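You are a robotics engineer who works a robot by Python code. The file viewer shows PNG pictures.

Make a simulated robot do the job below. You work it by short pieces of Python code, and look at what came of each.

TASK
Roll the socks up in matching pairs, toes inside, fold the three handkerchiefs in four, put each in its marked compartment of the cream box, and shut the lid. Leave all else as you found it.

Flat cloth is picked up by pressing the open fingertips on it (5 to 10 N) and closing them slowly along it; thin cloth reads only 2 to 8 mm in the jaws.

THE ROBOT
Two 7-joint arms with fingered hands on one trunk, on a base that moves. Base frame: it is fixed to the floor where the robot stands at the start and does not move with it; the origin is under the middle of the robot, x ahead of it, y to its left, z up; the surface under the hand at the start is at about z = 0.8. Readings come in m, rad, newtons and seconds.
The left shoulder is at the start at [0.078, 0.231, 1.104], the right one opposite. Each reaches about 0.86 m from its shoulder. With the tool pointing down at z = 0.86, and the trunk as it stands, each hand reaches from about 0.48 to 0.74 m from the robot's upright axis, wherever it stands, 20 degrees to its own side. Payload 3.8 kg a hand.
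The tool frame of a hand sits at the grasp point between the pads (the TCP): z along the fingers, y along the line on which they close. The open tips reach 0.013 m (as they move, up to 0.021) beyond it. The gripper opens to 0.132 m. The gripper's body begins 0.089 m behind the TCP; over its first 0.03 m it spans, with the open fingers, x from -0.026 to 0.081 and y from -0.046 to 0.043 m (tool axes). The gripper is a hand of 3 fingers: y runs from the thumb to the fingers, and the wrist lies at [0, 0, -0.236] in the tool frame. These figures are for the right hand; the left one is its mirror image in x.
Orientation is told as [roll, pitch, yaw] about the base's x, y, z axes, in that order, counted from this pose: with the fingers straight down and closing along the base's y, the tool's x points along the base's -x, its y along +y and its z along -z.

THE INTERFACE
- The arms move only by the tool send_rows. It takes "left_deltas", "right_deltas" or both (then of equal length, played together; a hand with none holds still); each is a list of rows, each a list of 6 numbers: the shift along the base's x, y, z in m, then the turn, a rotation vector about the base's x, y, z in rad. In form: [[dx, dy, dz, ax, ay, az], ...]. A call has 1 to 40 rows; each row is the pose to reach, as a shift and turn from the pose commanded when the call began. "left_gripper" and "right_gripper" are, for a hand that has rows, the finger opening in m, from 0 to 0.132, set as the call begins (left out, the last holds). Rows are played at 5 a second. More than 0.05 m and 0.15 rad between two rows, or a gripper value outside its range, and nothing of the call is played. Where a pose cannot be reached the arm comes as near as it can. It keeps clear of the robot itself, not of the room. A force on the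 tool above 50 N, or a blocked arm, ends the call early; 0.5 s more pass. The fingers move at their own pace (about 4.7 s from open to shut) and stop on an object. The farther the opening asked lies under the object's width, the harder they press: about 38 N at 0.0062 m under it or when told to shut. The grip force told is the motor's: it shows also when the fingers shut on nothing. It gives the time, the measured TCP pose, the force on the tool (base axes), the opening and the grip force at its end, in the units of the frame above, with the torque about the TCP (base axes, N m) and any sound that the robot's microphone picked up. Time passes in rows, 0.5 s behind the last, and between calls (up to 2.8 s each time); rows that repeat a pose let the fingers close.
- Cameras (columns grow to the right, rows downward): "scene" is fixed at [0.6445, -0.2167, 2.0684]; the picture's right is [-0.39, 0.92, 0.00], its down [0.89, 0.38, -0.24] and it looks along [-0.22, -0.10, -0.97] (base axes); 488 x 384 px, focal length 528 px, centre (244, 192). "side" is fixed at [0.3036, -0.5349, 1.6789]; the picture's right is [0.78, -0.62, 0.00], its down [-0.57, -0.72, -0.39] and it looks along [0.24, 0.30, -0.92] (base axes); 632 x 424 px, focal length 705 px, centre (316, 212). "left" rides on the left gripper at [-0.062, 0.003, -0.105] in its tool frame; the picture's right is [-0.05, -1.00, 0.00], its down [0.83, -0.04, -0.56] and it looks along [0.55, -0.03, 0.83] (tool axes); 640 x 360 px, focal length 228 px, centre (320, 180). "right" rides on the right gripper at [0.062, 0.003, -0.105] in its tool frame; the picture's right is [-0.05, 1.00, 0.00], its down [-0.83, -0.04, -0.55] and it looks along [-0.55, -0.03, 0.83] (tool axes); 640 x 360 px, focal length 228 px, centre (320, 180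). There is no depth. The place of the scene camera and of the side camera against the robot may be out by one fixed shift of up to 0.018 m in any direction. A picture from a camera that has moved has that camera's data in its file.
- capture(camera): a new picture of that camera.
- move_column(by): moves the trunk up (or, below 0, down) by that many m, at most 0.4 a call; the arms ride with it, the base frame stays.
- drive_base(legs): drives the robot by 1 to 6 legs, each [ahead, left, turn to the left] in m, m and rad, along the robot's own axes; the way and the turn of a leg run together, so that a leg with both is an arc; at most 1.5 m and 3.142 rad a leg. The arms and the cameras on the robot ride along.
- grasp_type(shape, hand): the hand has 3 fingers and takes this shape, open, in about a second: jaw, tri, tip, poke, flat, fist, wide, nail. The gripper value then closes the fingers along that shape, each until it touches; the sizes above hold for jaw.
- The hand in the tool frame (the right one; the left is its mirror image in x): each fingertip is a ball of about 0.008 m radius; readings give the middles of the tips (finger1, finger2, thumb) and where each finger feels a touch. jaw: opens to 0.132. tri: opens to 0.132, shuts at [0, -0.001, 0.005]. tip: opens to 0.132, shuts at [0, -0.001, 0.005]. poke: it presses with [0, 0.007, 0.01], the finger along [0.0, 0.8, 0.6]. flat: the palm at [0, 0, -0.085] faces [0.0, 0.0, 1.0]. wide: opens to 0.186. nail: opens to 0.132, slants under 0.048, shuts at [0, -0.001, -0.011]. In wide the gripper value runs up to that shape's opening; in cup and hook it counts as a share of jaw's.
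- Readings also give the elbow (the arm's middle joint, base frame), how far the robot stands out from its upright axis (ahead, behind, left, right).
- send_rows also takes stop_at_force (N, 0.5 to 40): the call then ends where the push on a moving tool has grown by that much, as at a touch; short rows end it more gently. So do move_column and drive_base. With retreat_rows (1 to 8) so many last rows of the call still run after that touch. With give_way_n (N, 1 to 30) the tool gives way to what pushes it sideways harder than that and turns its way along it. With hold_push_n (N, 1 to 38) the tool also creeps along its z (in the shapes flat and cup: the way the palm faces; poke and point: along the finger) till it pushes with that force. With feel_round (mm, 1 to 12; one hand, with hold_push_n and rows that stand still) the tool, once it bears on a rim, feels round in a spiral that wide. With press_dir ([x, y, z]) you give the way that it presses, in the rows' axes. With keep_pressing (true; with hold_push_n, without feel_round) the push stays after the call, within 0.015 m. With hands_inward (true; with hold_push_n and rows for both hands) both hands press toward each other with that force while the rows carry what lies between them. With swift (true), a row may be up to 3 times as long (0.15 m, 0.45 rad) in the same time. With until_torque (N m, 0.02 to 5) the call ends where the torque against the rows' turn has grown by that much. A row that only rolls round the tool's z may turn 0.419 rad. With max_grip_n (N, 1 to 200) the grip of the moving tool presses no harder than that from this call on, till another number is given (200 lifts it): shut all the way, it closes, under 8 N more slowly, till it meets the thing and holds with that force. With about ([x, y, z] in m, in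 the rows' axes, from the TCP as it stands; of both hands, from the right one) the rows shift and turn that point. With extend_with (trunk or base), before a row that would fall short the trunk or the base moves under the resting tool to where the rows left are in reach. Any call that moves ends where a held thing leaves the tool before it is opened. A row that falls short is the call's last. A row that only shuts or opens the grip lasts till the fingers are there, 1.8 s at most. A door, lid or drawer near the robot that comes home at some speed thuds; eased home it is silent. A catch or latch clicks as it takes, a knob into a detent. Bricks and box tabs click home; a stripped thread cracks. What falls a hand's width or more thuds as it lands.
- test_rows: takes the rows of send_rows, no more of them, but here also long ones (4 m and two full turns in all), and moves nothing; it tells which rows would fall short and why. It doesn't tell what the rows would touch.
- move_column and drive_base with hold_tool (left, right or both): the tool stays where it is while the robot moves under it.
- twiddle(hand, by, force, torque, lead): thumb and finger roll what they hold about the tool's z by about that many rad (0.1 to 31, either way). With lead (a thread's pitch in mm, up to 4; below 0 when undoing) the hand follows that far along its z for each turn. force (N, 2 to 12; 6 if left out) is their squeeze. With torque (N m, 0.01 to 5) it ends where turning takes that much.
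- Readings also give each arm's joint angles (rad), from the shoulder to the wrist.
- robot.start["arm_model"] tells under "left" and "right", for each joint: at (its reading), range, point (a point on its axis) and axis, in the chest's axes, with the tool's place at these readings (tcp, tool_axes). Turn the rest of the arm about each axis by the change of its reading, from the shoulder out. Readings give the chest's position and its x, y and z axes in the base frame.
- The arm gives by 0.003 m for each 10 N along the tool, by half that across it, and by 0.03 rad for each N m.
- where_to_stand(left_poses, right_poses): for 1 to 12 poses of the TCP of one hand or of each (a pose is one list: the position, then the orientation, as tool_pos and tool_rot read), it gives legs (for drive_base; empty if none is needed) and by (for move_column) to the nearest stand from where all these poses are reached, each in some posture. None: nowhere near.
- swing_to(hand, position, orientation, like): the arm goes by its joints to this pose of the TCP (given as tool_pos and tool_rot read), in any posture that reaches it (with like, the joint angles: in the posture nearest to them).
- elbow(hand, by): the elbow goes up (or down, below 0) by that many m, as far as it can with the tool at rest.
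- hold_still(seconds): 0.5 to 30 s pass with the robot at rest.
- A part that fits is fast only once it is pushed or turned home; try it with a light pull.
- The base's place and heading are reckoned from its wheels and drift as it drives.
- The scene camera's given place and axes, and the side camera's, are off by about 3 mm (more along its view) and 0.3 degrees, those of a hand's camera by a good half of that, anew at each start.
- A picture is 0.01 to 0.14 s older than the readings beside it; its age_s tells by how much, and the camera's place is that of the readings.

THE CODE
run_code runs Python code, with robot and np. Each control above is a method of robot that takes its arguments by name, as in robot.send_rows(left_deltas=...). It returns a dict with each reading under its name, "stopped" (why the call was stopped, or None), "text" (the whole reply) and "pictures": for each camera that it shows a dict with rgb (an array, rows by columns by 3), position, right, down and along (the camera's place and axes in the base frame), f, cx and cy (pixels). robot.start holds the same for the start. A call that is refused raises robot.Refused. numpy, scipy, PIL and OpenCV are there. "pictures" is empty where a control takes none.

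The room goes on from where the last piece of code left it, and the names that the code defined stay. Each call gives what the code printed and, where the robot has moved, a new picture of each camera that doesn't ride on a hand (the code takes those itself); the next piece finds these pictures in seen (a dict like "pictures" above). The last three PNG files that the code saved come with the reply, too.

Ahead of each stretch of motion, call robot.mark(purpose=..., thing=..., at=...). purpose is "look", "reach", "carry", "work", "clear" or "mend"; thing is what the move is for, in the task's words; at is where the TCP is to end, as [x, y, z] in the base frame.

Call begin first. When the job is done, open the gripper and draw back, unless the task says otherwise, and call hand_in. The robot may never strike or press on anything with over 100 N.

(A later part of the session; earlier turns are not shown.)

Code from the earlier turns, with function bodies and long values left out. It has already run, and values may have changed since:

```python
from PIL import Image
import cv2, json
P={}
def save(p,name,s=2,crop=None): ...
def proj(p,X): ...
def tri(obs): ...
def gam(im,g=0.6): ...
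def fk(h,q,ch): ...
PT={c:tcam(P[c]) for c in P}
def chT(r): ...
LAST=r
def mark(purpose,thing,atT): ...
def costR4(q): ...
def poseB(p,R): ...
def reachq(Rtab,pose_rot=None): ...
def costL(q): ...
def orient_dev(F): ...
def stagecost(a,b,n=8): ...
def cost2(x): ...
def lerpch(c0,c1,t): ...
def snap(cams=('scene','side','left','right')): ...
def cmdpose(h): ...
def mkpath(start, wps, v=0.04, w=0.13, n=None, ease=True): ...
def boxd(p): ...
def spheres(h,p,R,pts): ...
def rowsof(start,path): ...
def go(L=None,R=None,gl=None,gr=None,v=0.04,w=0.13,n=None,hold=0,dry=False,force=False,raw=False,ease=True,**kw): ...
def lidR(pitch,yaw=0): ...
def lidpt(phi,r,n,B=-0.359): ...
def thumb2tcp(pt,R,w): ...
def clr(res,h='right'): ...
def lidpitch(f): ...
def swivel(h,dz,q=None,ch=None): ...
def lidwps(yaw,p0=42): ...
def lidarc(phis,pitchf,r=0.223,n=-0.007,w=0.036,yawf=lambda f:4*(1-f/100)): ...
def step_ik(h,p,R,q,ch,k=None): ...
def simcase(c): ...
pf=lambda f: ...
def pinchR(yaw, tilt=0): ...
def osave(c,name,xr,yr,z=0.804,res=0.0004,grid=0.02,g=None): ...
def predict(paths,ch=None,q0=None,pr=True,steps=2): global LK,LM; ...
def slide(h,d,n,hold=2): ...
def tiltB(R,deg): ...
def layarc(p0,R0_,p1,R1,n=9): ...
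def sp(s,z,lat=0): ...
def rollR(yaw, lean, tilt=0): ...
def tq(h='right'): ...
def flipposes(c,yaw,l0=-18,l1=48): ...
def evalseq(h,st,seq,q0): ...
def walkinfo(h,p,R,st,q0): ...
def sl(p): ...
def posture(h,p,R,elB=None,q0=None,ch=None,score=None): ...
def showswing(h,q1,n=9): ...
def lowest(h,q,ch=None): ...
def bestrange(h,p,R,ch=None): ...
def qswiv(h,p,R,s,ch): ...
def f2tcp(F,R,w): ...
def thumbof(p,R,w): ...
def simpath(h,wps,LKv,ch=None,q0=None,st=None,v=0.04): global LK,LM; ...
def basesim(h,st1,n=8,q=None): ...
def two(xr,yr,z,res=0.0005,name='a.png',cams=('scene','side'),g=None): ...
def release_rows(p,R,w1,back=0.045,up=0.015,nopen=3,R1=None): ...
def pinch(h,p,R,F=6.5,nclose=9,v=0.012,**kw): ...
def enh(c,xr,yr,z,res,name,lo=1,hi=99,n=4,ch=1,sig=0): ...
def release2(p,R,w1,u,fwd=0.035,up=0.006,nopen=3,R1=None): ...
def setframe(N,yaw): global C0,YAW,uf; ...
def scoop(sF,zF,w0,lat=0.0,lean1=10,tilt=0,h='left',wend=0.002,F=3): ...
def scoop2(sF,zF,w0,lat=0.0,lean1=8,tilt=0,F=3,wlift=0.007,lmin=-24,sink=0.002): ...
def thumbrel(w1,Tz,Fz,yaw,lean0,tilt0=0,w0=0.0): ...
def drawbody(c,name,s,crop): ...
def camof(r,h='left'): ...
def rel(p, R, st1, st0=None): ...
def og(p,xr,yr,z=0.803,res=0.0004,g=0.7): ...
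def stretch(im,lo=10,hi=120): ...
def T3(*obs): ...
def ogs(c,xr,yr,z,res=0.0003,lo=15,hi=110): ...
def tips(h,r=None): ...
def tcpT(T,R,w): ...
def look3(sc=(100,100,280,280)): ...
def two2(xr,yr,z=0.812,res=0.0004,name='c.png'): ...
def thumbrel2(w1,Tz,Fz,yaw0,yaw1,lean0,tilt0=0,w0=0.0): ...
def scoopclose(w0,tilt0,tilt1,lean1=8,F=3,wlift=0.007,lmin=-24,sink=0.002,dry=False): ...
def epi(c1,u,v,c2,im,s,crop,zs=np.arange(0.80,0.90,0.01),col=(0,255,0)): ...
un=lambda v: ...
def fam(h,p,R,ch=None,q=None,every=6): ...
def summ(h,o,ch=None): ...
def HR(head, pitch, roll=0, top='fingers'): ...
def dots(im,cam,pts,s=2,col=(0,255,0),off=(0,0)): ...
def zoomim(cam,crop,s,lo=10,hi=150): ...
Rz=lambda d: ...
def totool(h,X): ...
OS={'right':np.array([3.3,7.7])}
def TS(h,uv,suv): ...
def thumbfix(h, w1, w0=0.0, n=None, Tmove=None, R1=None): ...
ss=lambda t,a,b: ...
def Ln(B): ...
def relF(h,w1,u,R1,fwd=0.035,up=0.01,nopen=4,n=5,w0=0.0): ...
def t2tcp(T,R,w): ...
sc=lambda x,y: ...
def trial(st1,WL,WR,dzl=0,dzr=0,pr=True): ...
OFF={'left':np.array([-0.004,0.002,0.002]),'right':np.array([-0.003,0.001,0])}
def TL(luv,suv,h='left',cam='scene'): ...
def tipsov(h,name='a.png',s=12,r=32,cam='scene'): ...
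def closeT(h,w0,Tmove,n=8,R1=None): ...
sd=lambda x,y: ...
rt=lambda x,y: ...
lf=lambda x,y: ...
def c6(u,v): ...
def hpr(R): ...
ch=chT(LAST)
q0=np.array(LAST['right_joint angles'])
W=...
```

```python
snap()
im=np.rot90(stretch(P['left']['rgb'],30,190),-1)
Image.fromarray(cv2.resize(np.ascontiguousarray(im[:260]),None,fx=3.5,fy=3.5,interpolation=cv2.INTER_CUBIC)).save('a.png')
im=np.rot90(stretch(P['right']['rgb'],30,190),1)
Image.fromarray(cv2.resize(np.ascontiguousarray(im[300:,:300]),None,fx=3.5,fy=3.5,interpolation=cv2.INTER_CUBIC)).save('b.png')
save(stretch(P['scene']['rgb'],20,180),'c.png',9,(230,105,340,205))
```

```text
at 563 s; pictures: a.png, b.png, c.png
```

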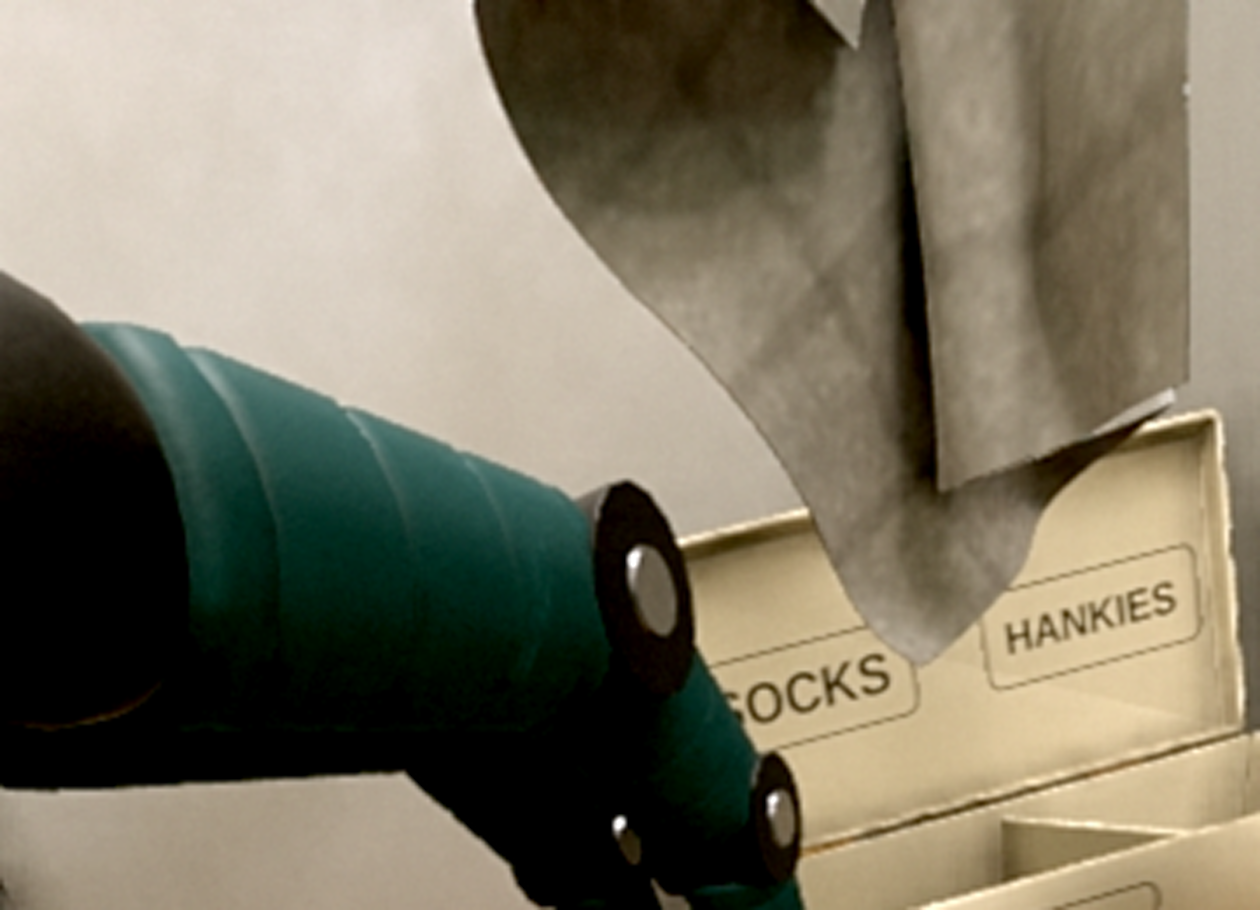

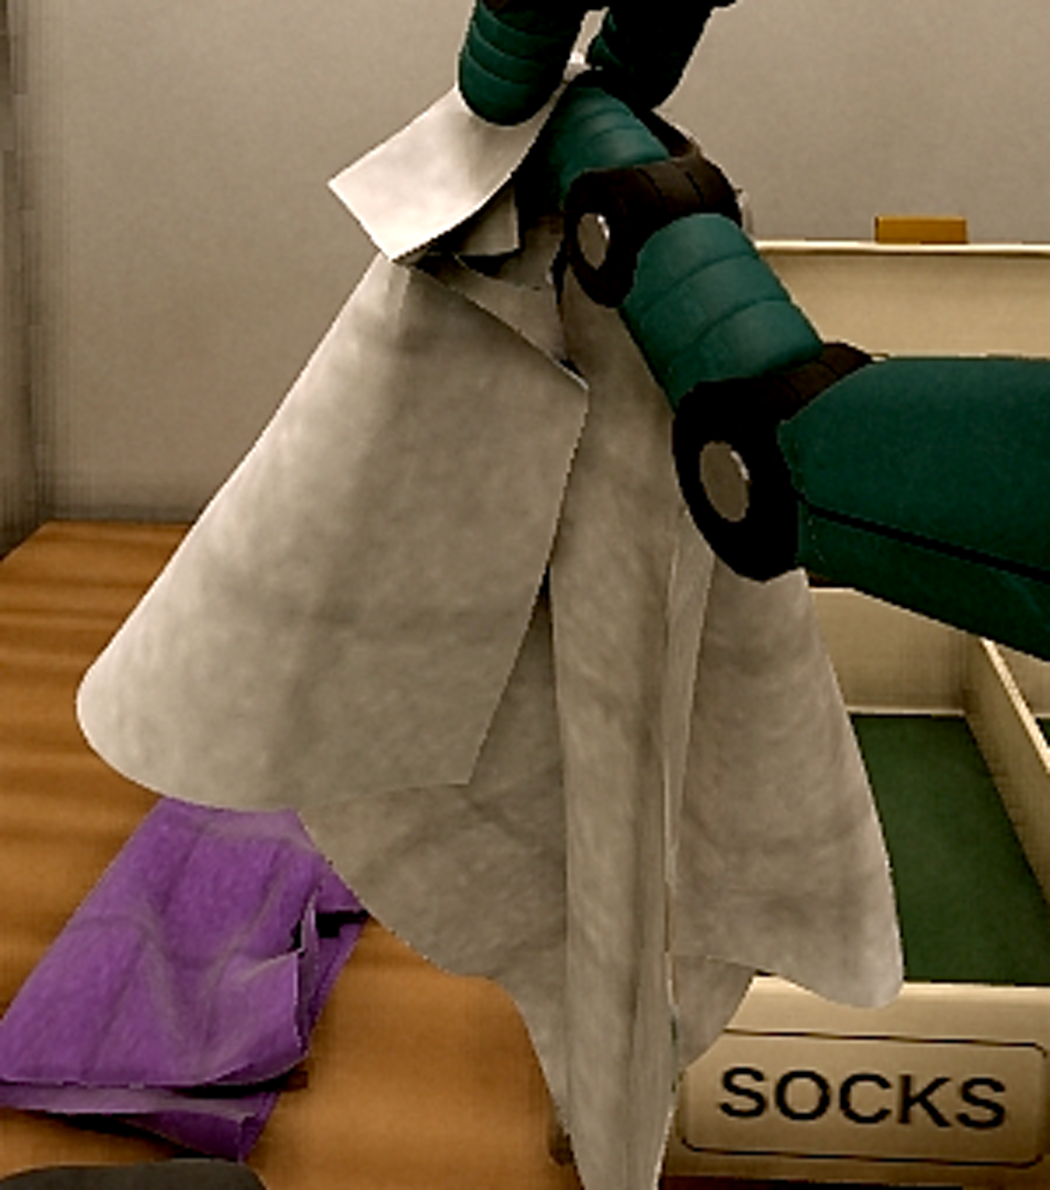

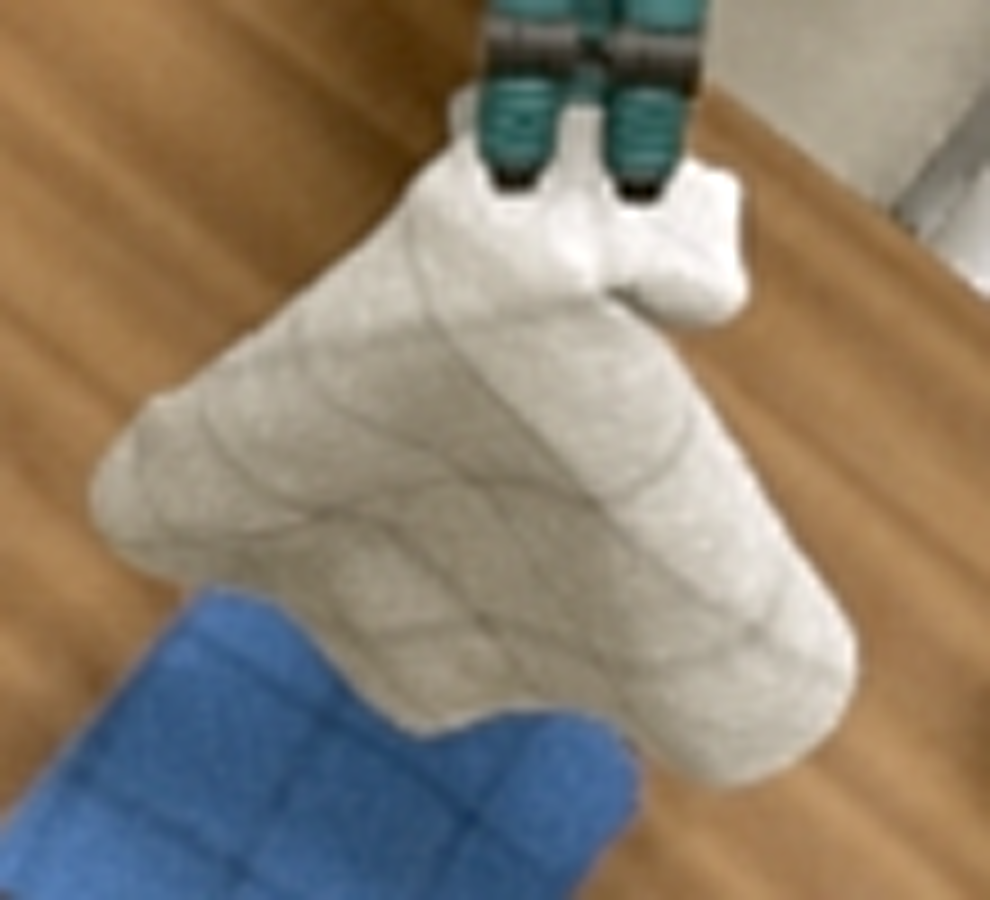

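```python
print(OS,OFF)
def lrot(x,y,s=3.5): # rotated (-1) image coords -> raw left px
    xr,yr=(x+0.5)/s-0.5,(y+0.5)/s-0.5;return (yr,359-xr)
def rrot(x,y,s=3.5):
    xr,yr=(x+0.5)/s-0.5,(y+0.5)/s-0.5+300;return (639-yr,xr)
print(lrot(940,490),lrot(920,665),lrot(855,48),rrot(470,783))
save(stretch(P['side']['rgb'],30,190),'a.png',5,(50,110,260,330))
print('X2',tri([(PT['left'],*lrot(855,48)),(PT['right'],*rrot(470,783))]))
print('W3');TL(lrot(920,665),(230+425/9,105+738/9),'left')
print('X1');TL(lrot(940,490),(111,285),'left','side')
```

```text
{'right': array([3.3, 7.7])} {'left': array([-0.004,  0.002,  0.002]), 'right': array([-0.0066,  0.0043,  0.    ])}
(139.64285714285714, 90.78571428571428) (189.64285714285714, 96.5) (13.357142857142858, 115.07142857142858) (115.64285714285711, 133.92857142857142)
X2 (array([ 0.383737  , -0.14216139,  1.10285509]), [array([ 1.8, -7.6]), array([ 5.3, -6.9])])
W3
[ 0.4136 -0.1501  0.9924] [3.5 7. ] tool [0.0096 0.1293 0.1316]
X1
[ 0.3368 -0.1429  1.018 ] [ -0.6 -28.3] tool [-0.036   0.1229  0.0646]
at 563 s; pictures: a.png
```

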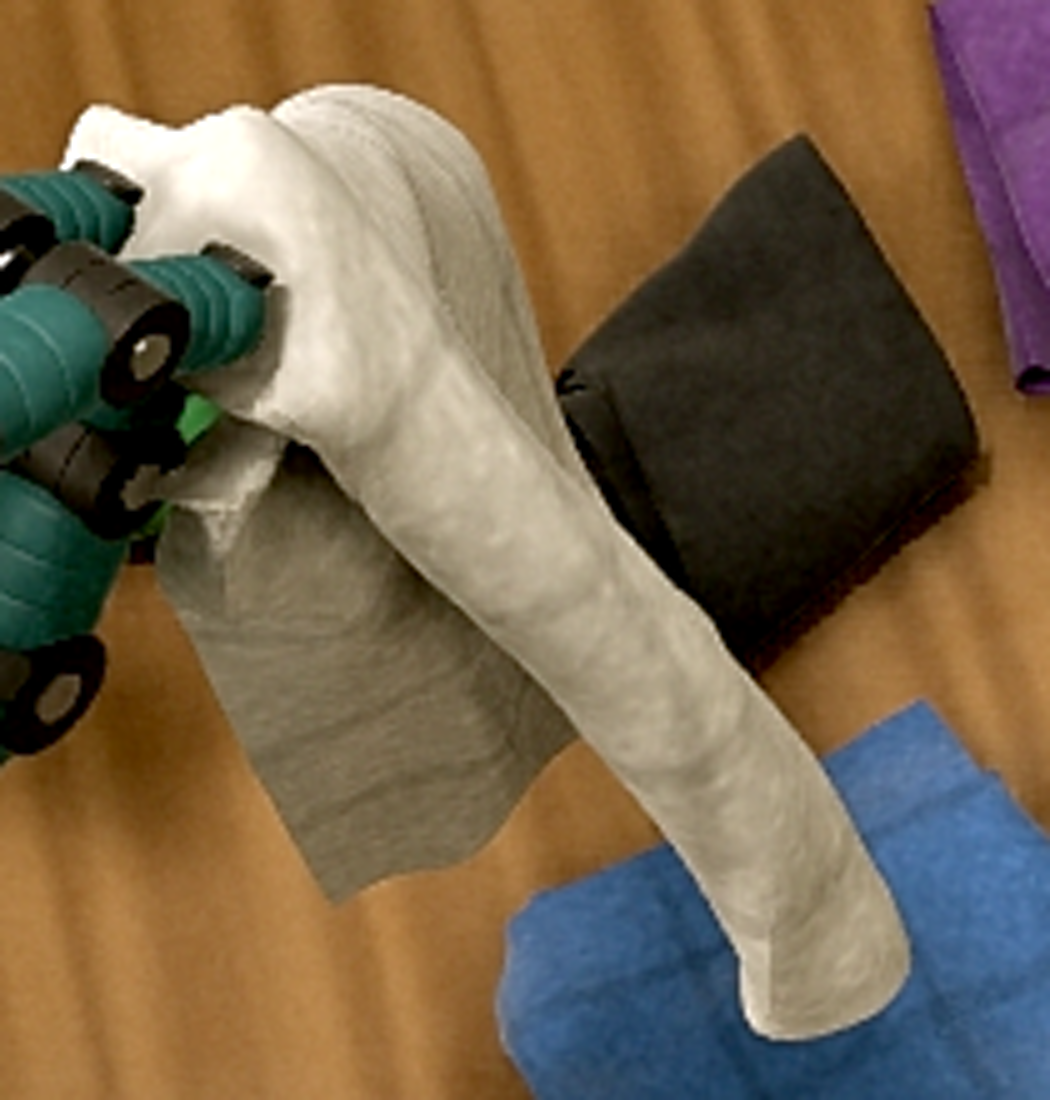

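```python
snap()
im=np.rot90(stretch(P['left']['rgb'],30,190),-1)
Image.fromarray(cv2.resize(np.ascontiguousarray(im[:260]),None,fx=3.5,fy=3.5,interpolation=cv2.INTER_CUBIC)).save('a.png')
save(stretch(P['side']['rgb'],30,190),'b.png',5,(50,110,260,330))
save(stretch(P['scene']['rgb'],20,180),'c.png',9,(230,105,340,205))
```

```text
at 563 s; pictures: a.png, b.png, c.png
```

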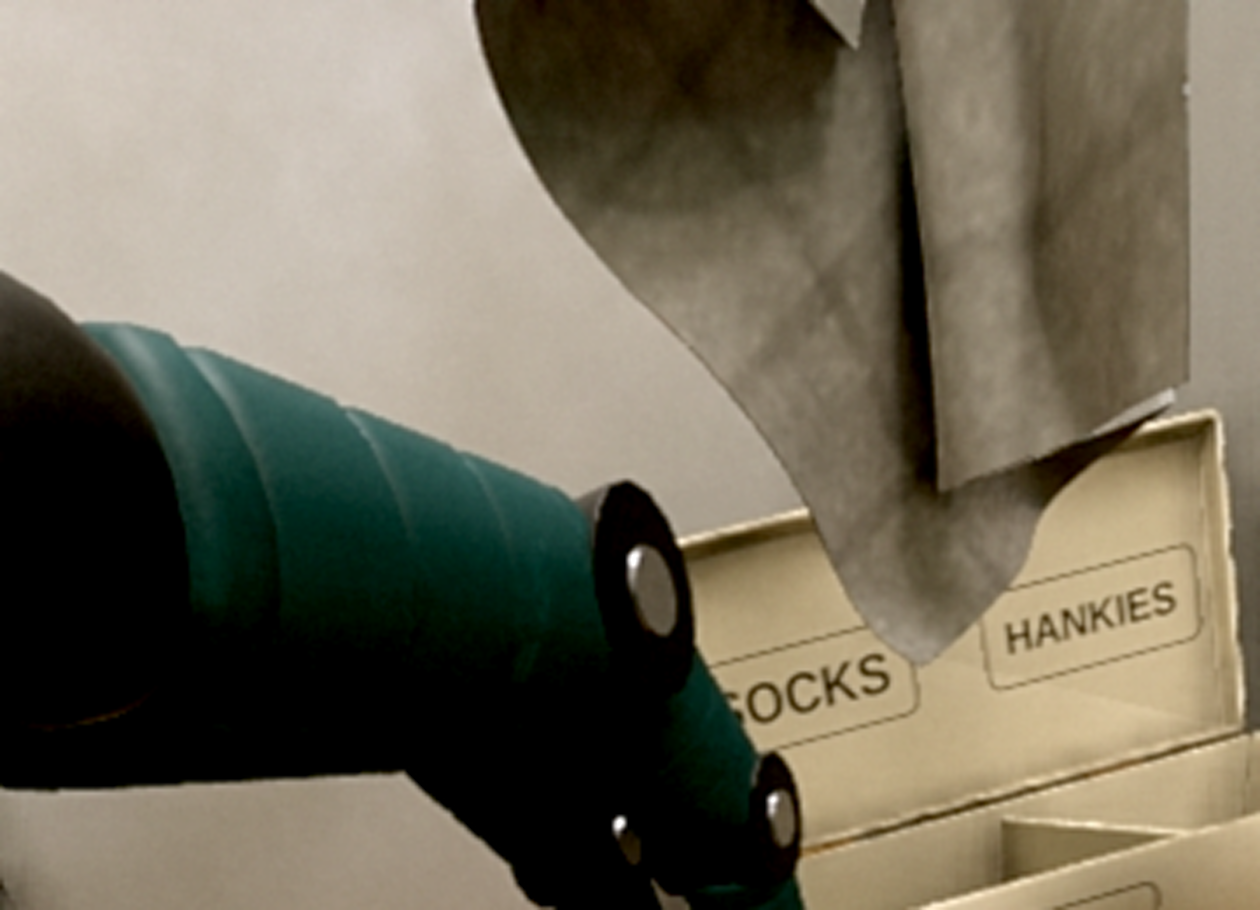

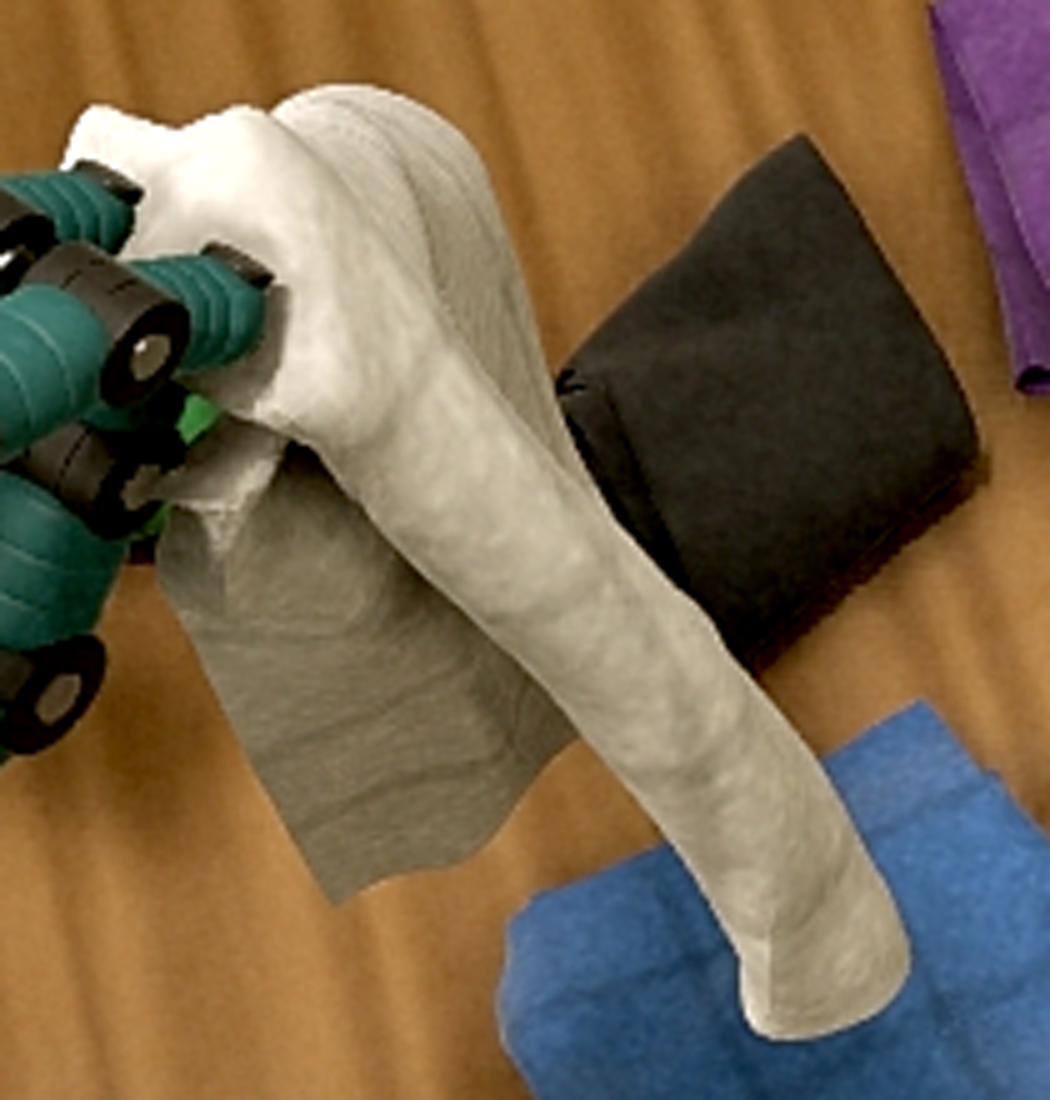

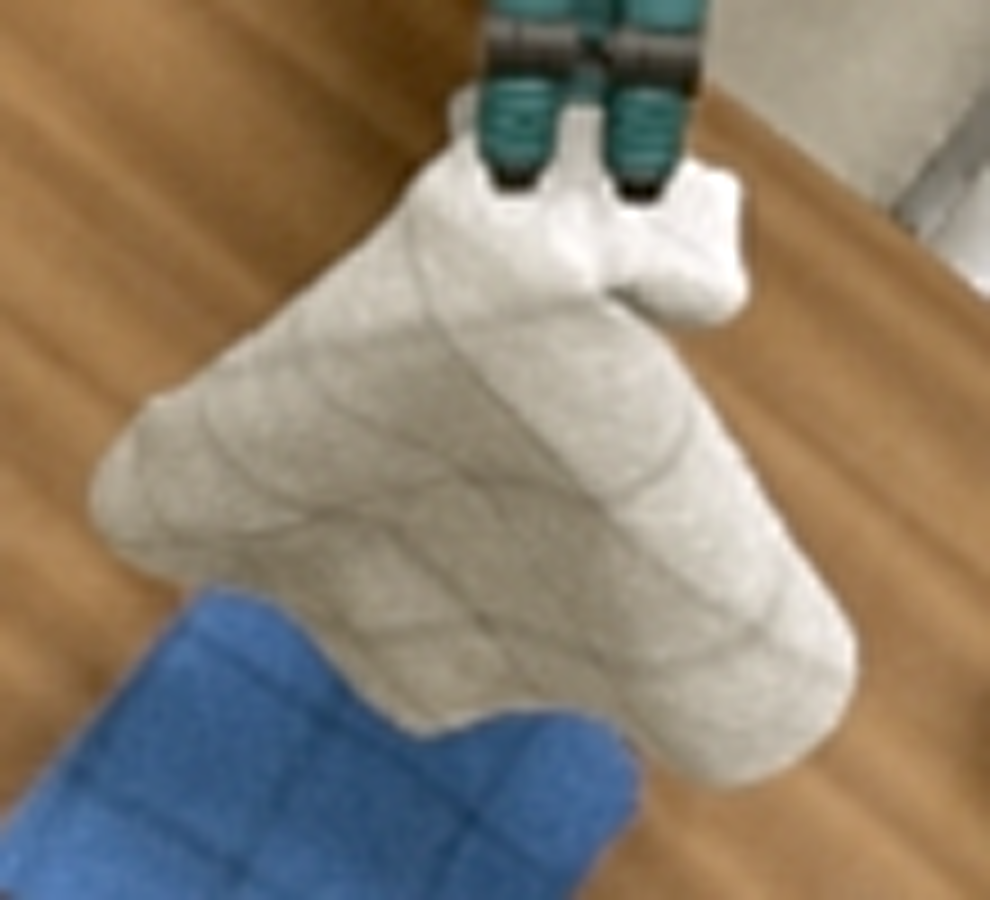

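```python
s5=lambda x,y:(50+(x+0.5)/5-0.5,110+(y+0.5)/5-0.5)
OS['left']=OS['right']
TS('left',lrot(940,490),s5(335,905))
TS('left',lrot(855,48),s5(218,548))
# epipolar lines of left-camera points in side & scene
im=cv2.resize(stretch(P['side']['rgb'],30,190),None,fx=2,fy=2,interpolation=cv2.INTER_CUBIC)
im2=cv2.resize(stretch(P['scene']['rgb'],20,180)[80:240,200:380],None,fx=6,fy=6,interpolation=cv2.INTER_CUBIC)
for uv,col in ((lrot(940,490),(255,0,0)),(lrot(920,665),(0,255,0)),(lrot(855,48),(0,0,255))):
    c=PT['left'];d=np.array(c['along'])+np.array(c['right'])*(uv[0]-c['cx'])/c['f']+np.array(c['down'])*(uv[1]-c['cy'])/c['f'];d/=np.linalg.norm(d)
    for t in np.arange(0.15,0.42,0.02):
        X=np.array(c['position'])+t*d;q=proj(PT['side'],X)-OS['left'];cv2.circle(im,(int(q[0]*2+1),int(q[1]*2+1)),3,col,-1)
        q=proj(PT['scene'],X-OFF['left']);cv2.circle(im2,(int((q[0]-200+.5)*6),int((q[1]-80+.5)*6)),3,col,-1)
    print(c['position'],d)
Image.fromarray(im).save('a.png');Image.fromarray(im2).save('b.png');tipsov('left','c.png')
```

```text
[ 0.3486 -0.1567  1.0193] [ -1.5 -35.6] [-0.0384  0.1325  0.0798]
[ 0.3485 -0.1247  1.0847] [  2.  -10.1] [-0.0143  0.1801  0.0303]
[ 0.16538034 -0.02489887  0.9921    ] [ 0.85869942 -0.49109731  0.14648803]
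[ 0.16538034 -0.02489887  0.9921    ] [ 0.88136364 -0.47239611  0.00632904]
[ 0.16538034 -0.02489887  0.9921    ] [ 0.80937786 -0.41425917  0.41628935]
at 563 s; pictures: a.png, b.png, c.png
```

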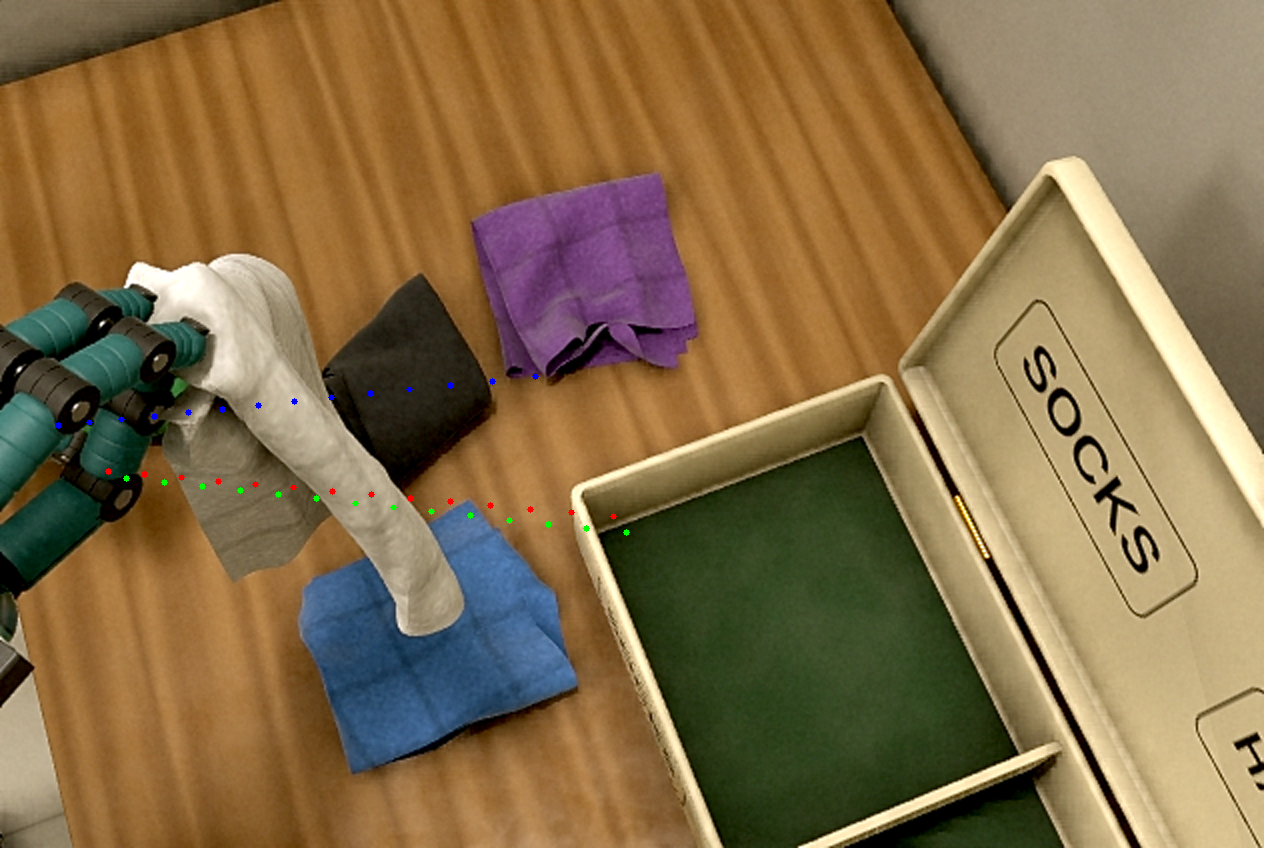

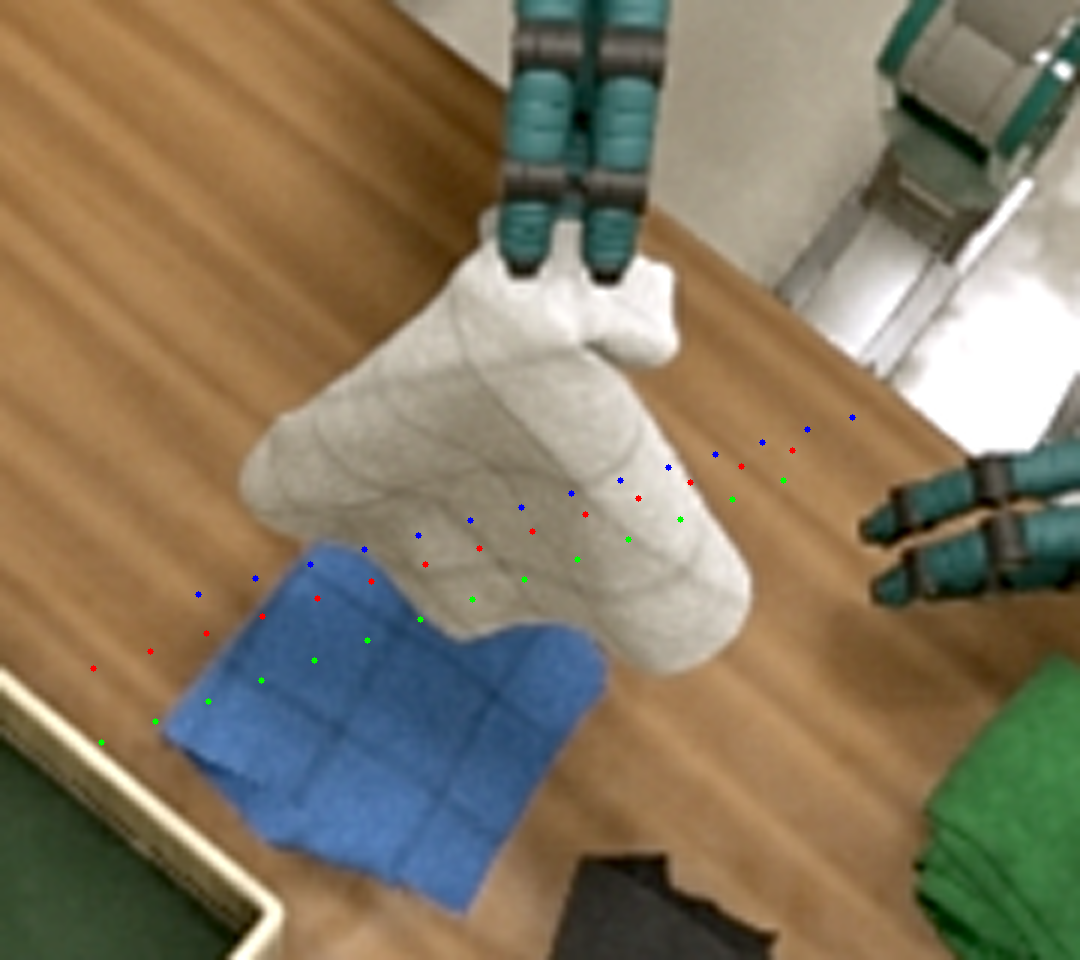

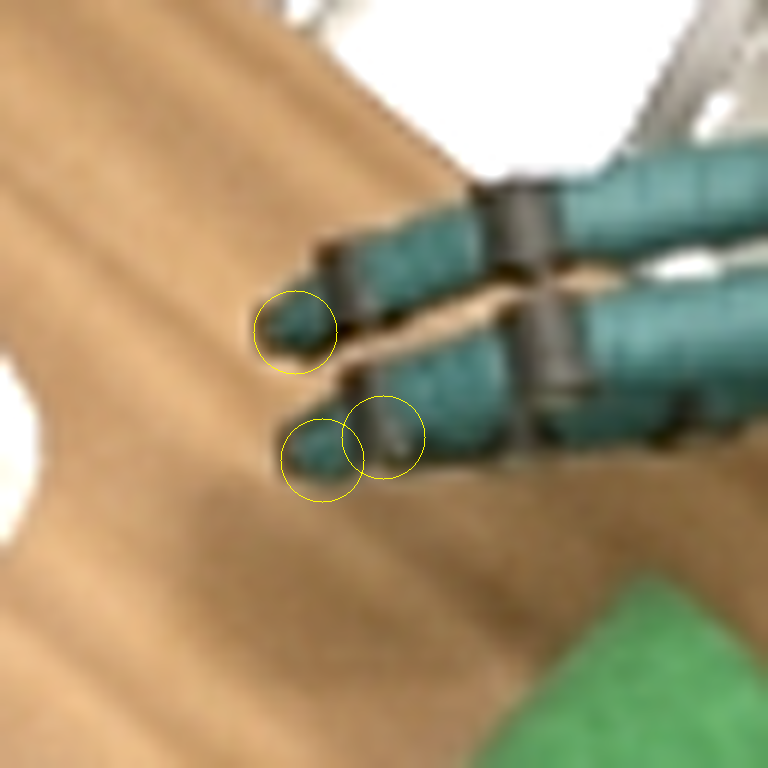

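```python
TS('left',lrot(1187,385),s5(335,905))
PL0=dict(PT['left'])
tgt=(0.365,-0.07,0.995)
res=go(L=[(tgt,HR(-60,97,-90))],dry=True)
for hd in (-55,-62):
    ok,o=simpath('left',[(tgt,HR(hd,97,-90)),((0.41,-0.155,1.012),HR(hd,97,-90))],0.0);print(ok,summ('left',o))
```

```text
[ 0.3419 -0.1811  1.0294] [-0.8 -4.9] [-0.0611  0.1467  0.0849]
 pred left 14 rows; err 0.000 wallL 0.054 wallR 0.561 back 0.543 table 0.109 box 0.238 atlim [] el [-0.049  0.138  0.927] q [ 0.76  0.05  0.09  1.22  1.62 -1.01  0.2 ]
True err 0.0002 elB 0.084..0.237 sw -2 q2min -0.09 q4 1.04..1.95 q6 -1.05..-0.80 q7 -0.09..0.24 qend [ 0.91 -0.09  0.06  1.04  1.53 -0.8   0.14]
True err 0.0002 elB 0.094..0.238 sw 0 q2min -0.04 q4 0.87..1.94 q6 -1.07..-0.93 q7 -0.09..0.17 qend [ 1.01 -0.04  0.08  0.87  1.65 -0.93  0.04]
at 563 s; pictures: scene, side
```

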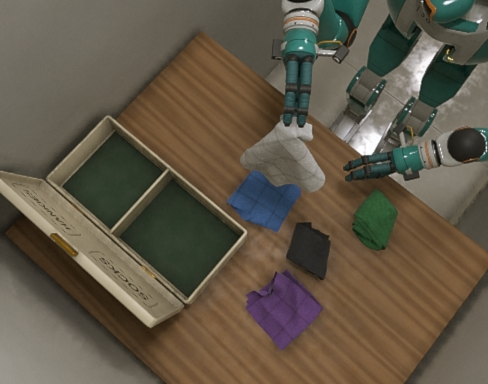

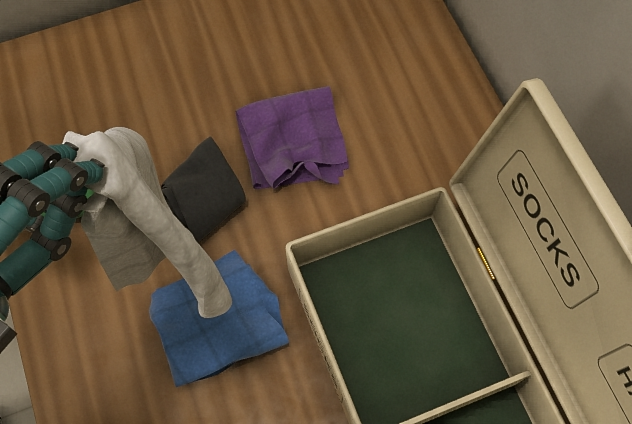

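```python
mark('reach','white handkerchief corner',(0.405,-0.15,1.012))
r=go(L=[(tgt,HR(-60,97,-90))],gl=0.034,w=0.14)
snap();save(stretch(P['left']['rgb'],20,200),'a.png',2);save(P['side'],'b.png',2)
```

```text
pred left 13 rows; err 0.000 wallL 0.054 wallR 0.561 back 0.543 table 0.109 box 0.238 atlim [] el [-0.049  0.138  0.927] q [ 0.76  0.06  0.09  1.22  1.62 -1.01  0.2 ]
t 566.3 stand [-0.25  -0.114  5.555] stopped: None
  L p [ 0.3652 -0.0704  0.995 ] z [ 0.49 -0.86  0.13] y [0.87 0.5  0.  ] w 0.0337 gf 0.1 F [-1.7  1.1  0.5] el [-0.048  0.139  0.928] q [ 0.76  0.06  0.08  1.21  1.64 -1.01  0.18]
  R p [ 0.3701 -0.1693  1.2357] z [ 0.82  0.57 -0.09] y [0.07 0.05 1.  ] w 0.0000 gf 14.7 F [-1.6  0.2 -0.6] el [ 0.047 -0.273  0.988] q [ 1.03 -0.03  0.36  2.    0.43 -1.44 -0.3 ]
   > left joints allow a turn about the tool's z of: [3.142, -2.793]
   > stops so far: 2
at 566 s; pictures: scene, side, a.png, b.png
```

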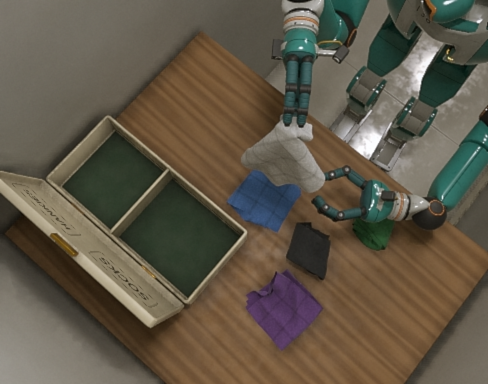

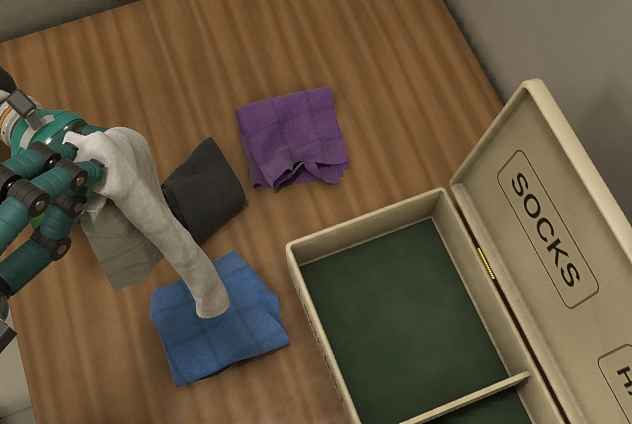

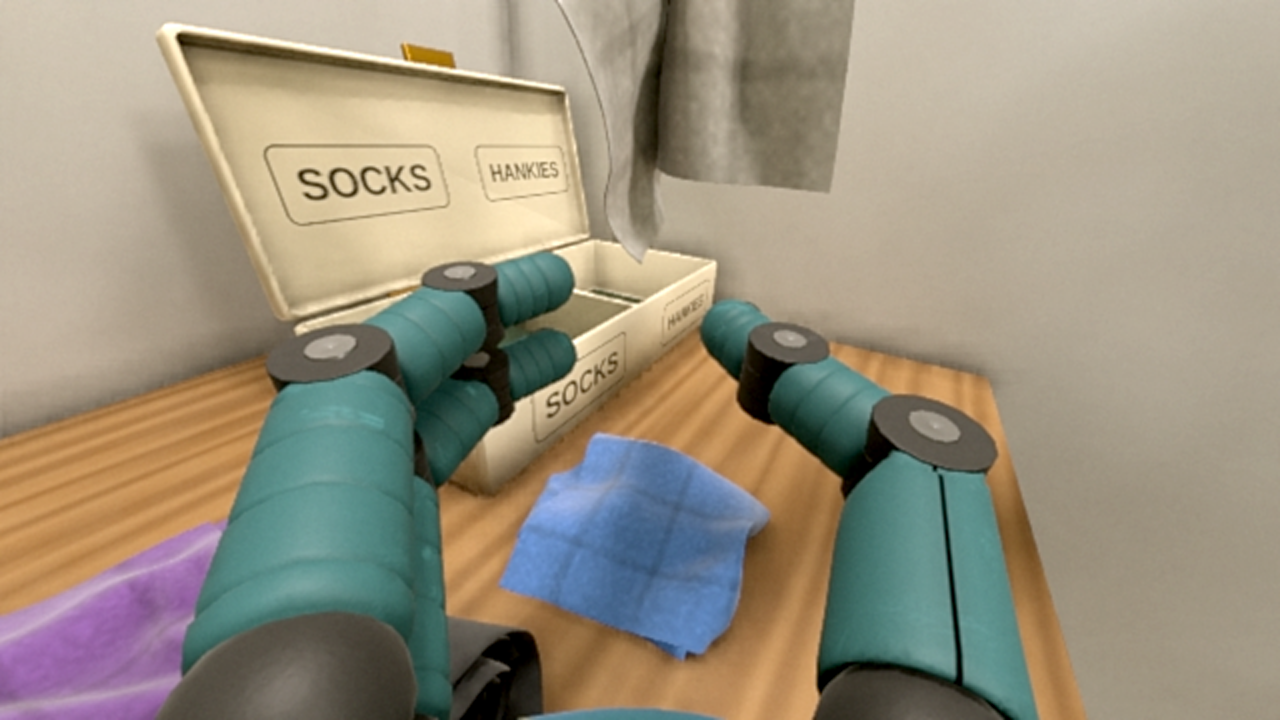

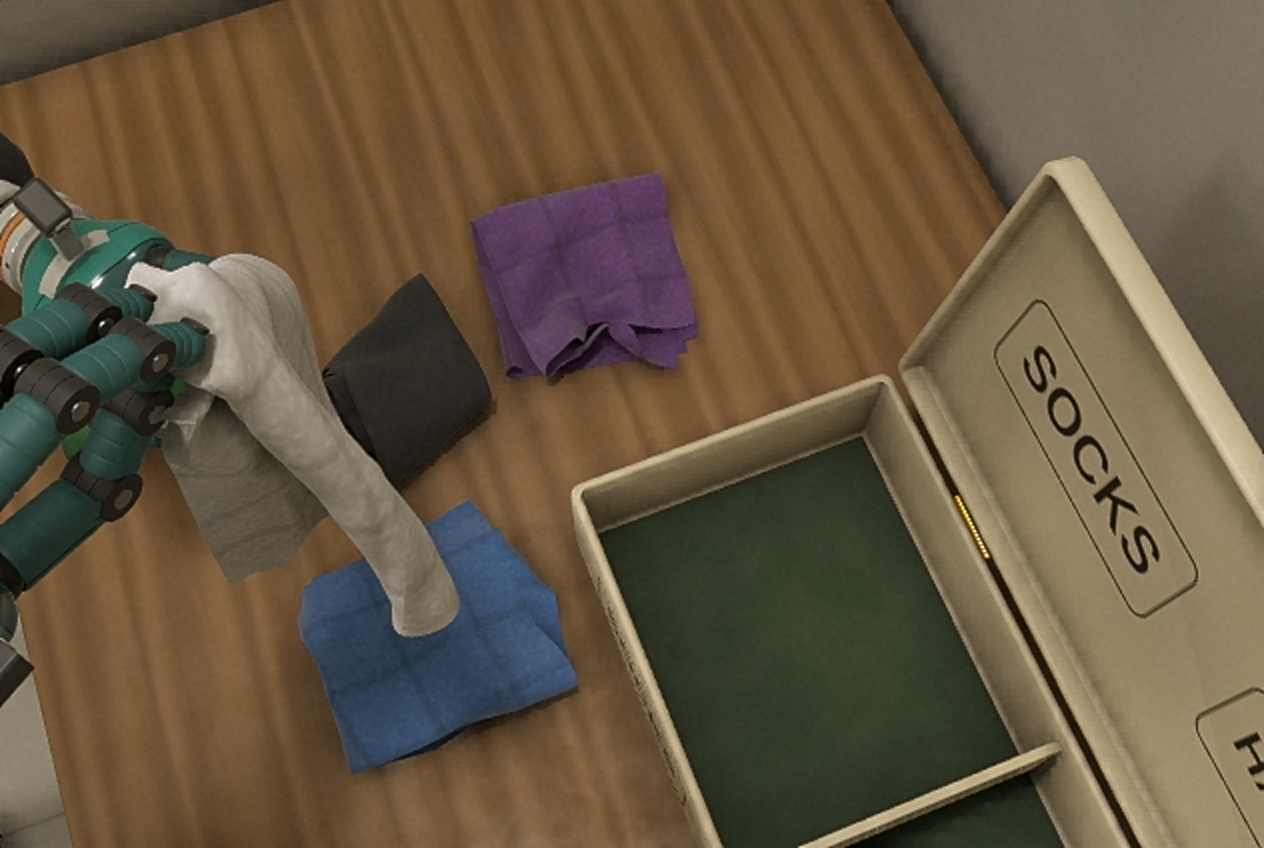

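```python
snap();save(stretch(P['left']['rgb'],60,230),'a.png',7,(260,0,430,160))
X,e=tri([(PT['left'],320.3,130.7),(PL0,*lrot(920,665))]);print(X,e,totool('left',X));W3=X
X,e=tri([(PT['left'],330,86),(PL0,*lrot(940,490))]);print(X,e,totool('left',X))
X,e=tri([(PT['left'],414.5,95),(PL0,*lrot(1187,385))]);print(X,e,totool('left',X))
```

```text
[ 0.41087339 -0.15551189  0.99203759] [array([ 0.9, -2.1]), array([2.3, 0.8])] [ 0.0152 -0.0026  0.0954]
[ 0.40703226 -0.16216379  1.03084666] [array([ 1.2, -2.9]), array([3.5, 0.8])] [-0.0228 -0.0091  0.1042]
[ 0.33903024 -0.17453202  1.02781077] [array([ 0.8, -1.4]), array([2.2, 0.6])] [-0.0228 -0.0743  0.081 ]
at 566 s; pictures: a.png
```

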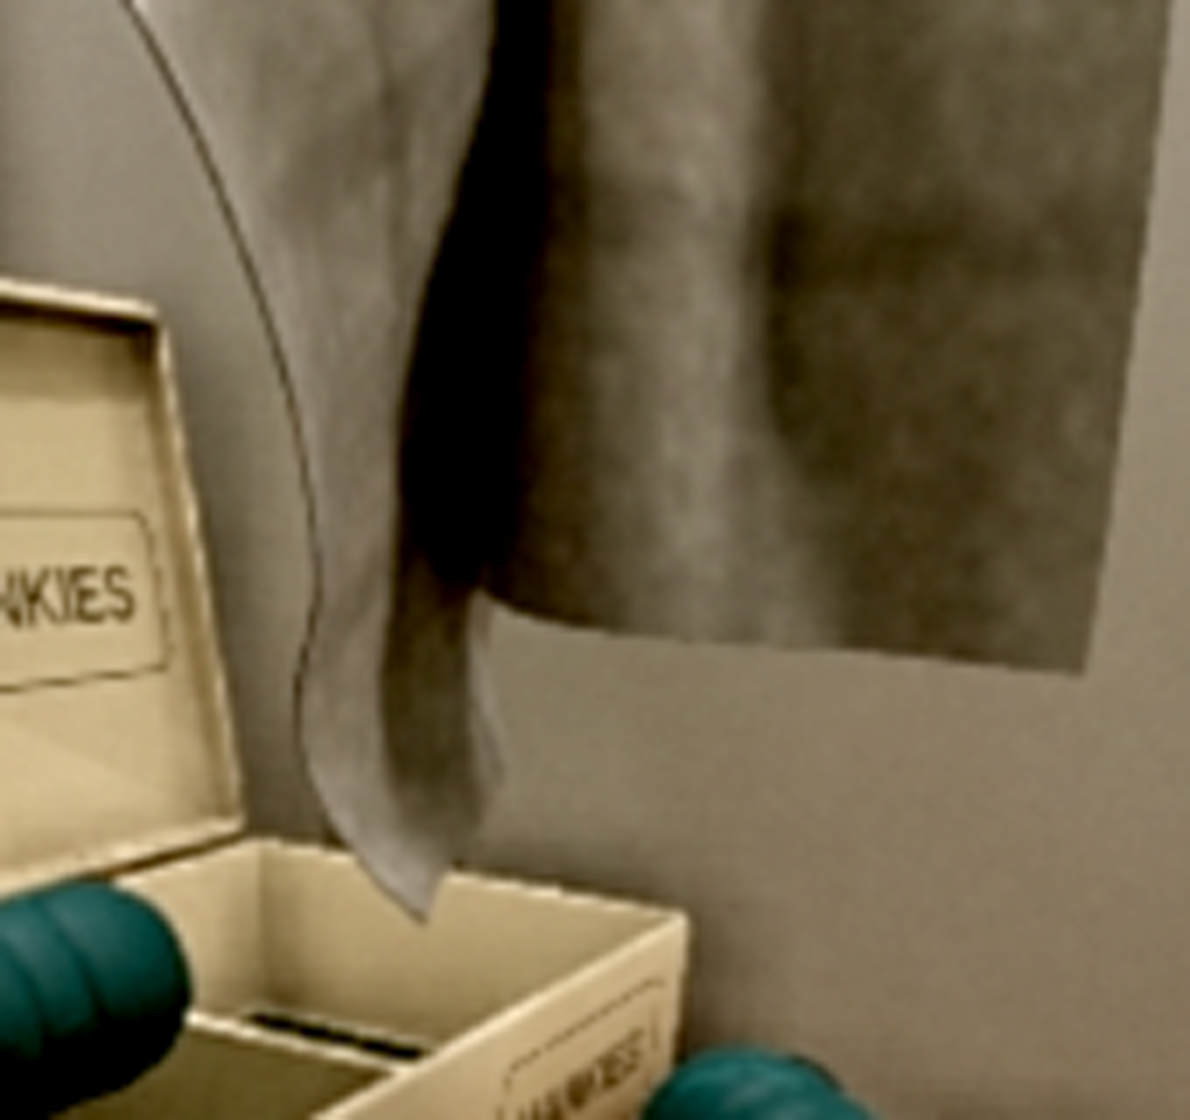

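```python
tgt=np.array([0.412,-0.1515,1.0105])
r=go(L=[(tgt,HR(-60,97,-90))],v=0.02)
PL1=dict(PT['left']);snap();save(stretch(P['left']['rgb'],30,220),'a.png',4,(180,0,480,260))
```

```text
pred left 6 rows; err 0.000 wallL 0.155 wallR 0.501 back 0.496 table 0.110 box 0.168 atlim [] el [-0.001  0.093  0.975] q [ 0.98 -0.05  0.08  0.91  1.63 -0.9   0.06]
t 567.9 stand [-0.25  -0.114  5.555] stopped: None
  L p [ 0.4113 -0.152   1.011 ] z [ 0.5  -0.86  0.12] y [0.87 0.5  0.  ] w 0.0337 gf 0.0 F [-1.3  1.   0.8] el [-0.002  0.093  0.974] q [ 0.98 -0.05  0.08  0.92  1.62 -0.9   0.07]
  R p [ 0.3701 -0.1693  1.2355] z [ 0.82  0.57 -0.09] y [0.07 0.05 1.  ] w 0.0000 gf 14.8 F [-1.5  0.2 -0.7] el [ 0.047 -0.273  0.988] q [ 1.03 -0.03  0.36  2.    0.43 -1.44 -0.3 ]
   > left joints allow a turn about the tool's z of: [2.967, -2.967]
   > stops so far: 2
at 568 s; pictures: scene, side, a.png
```

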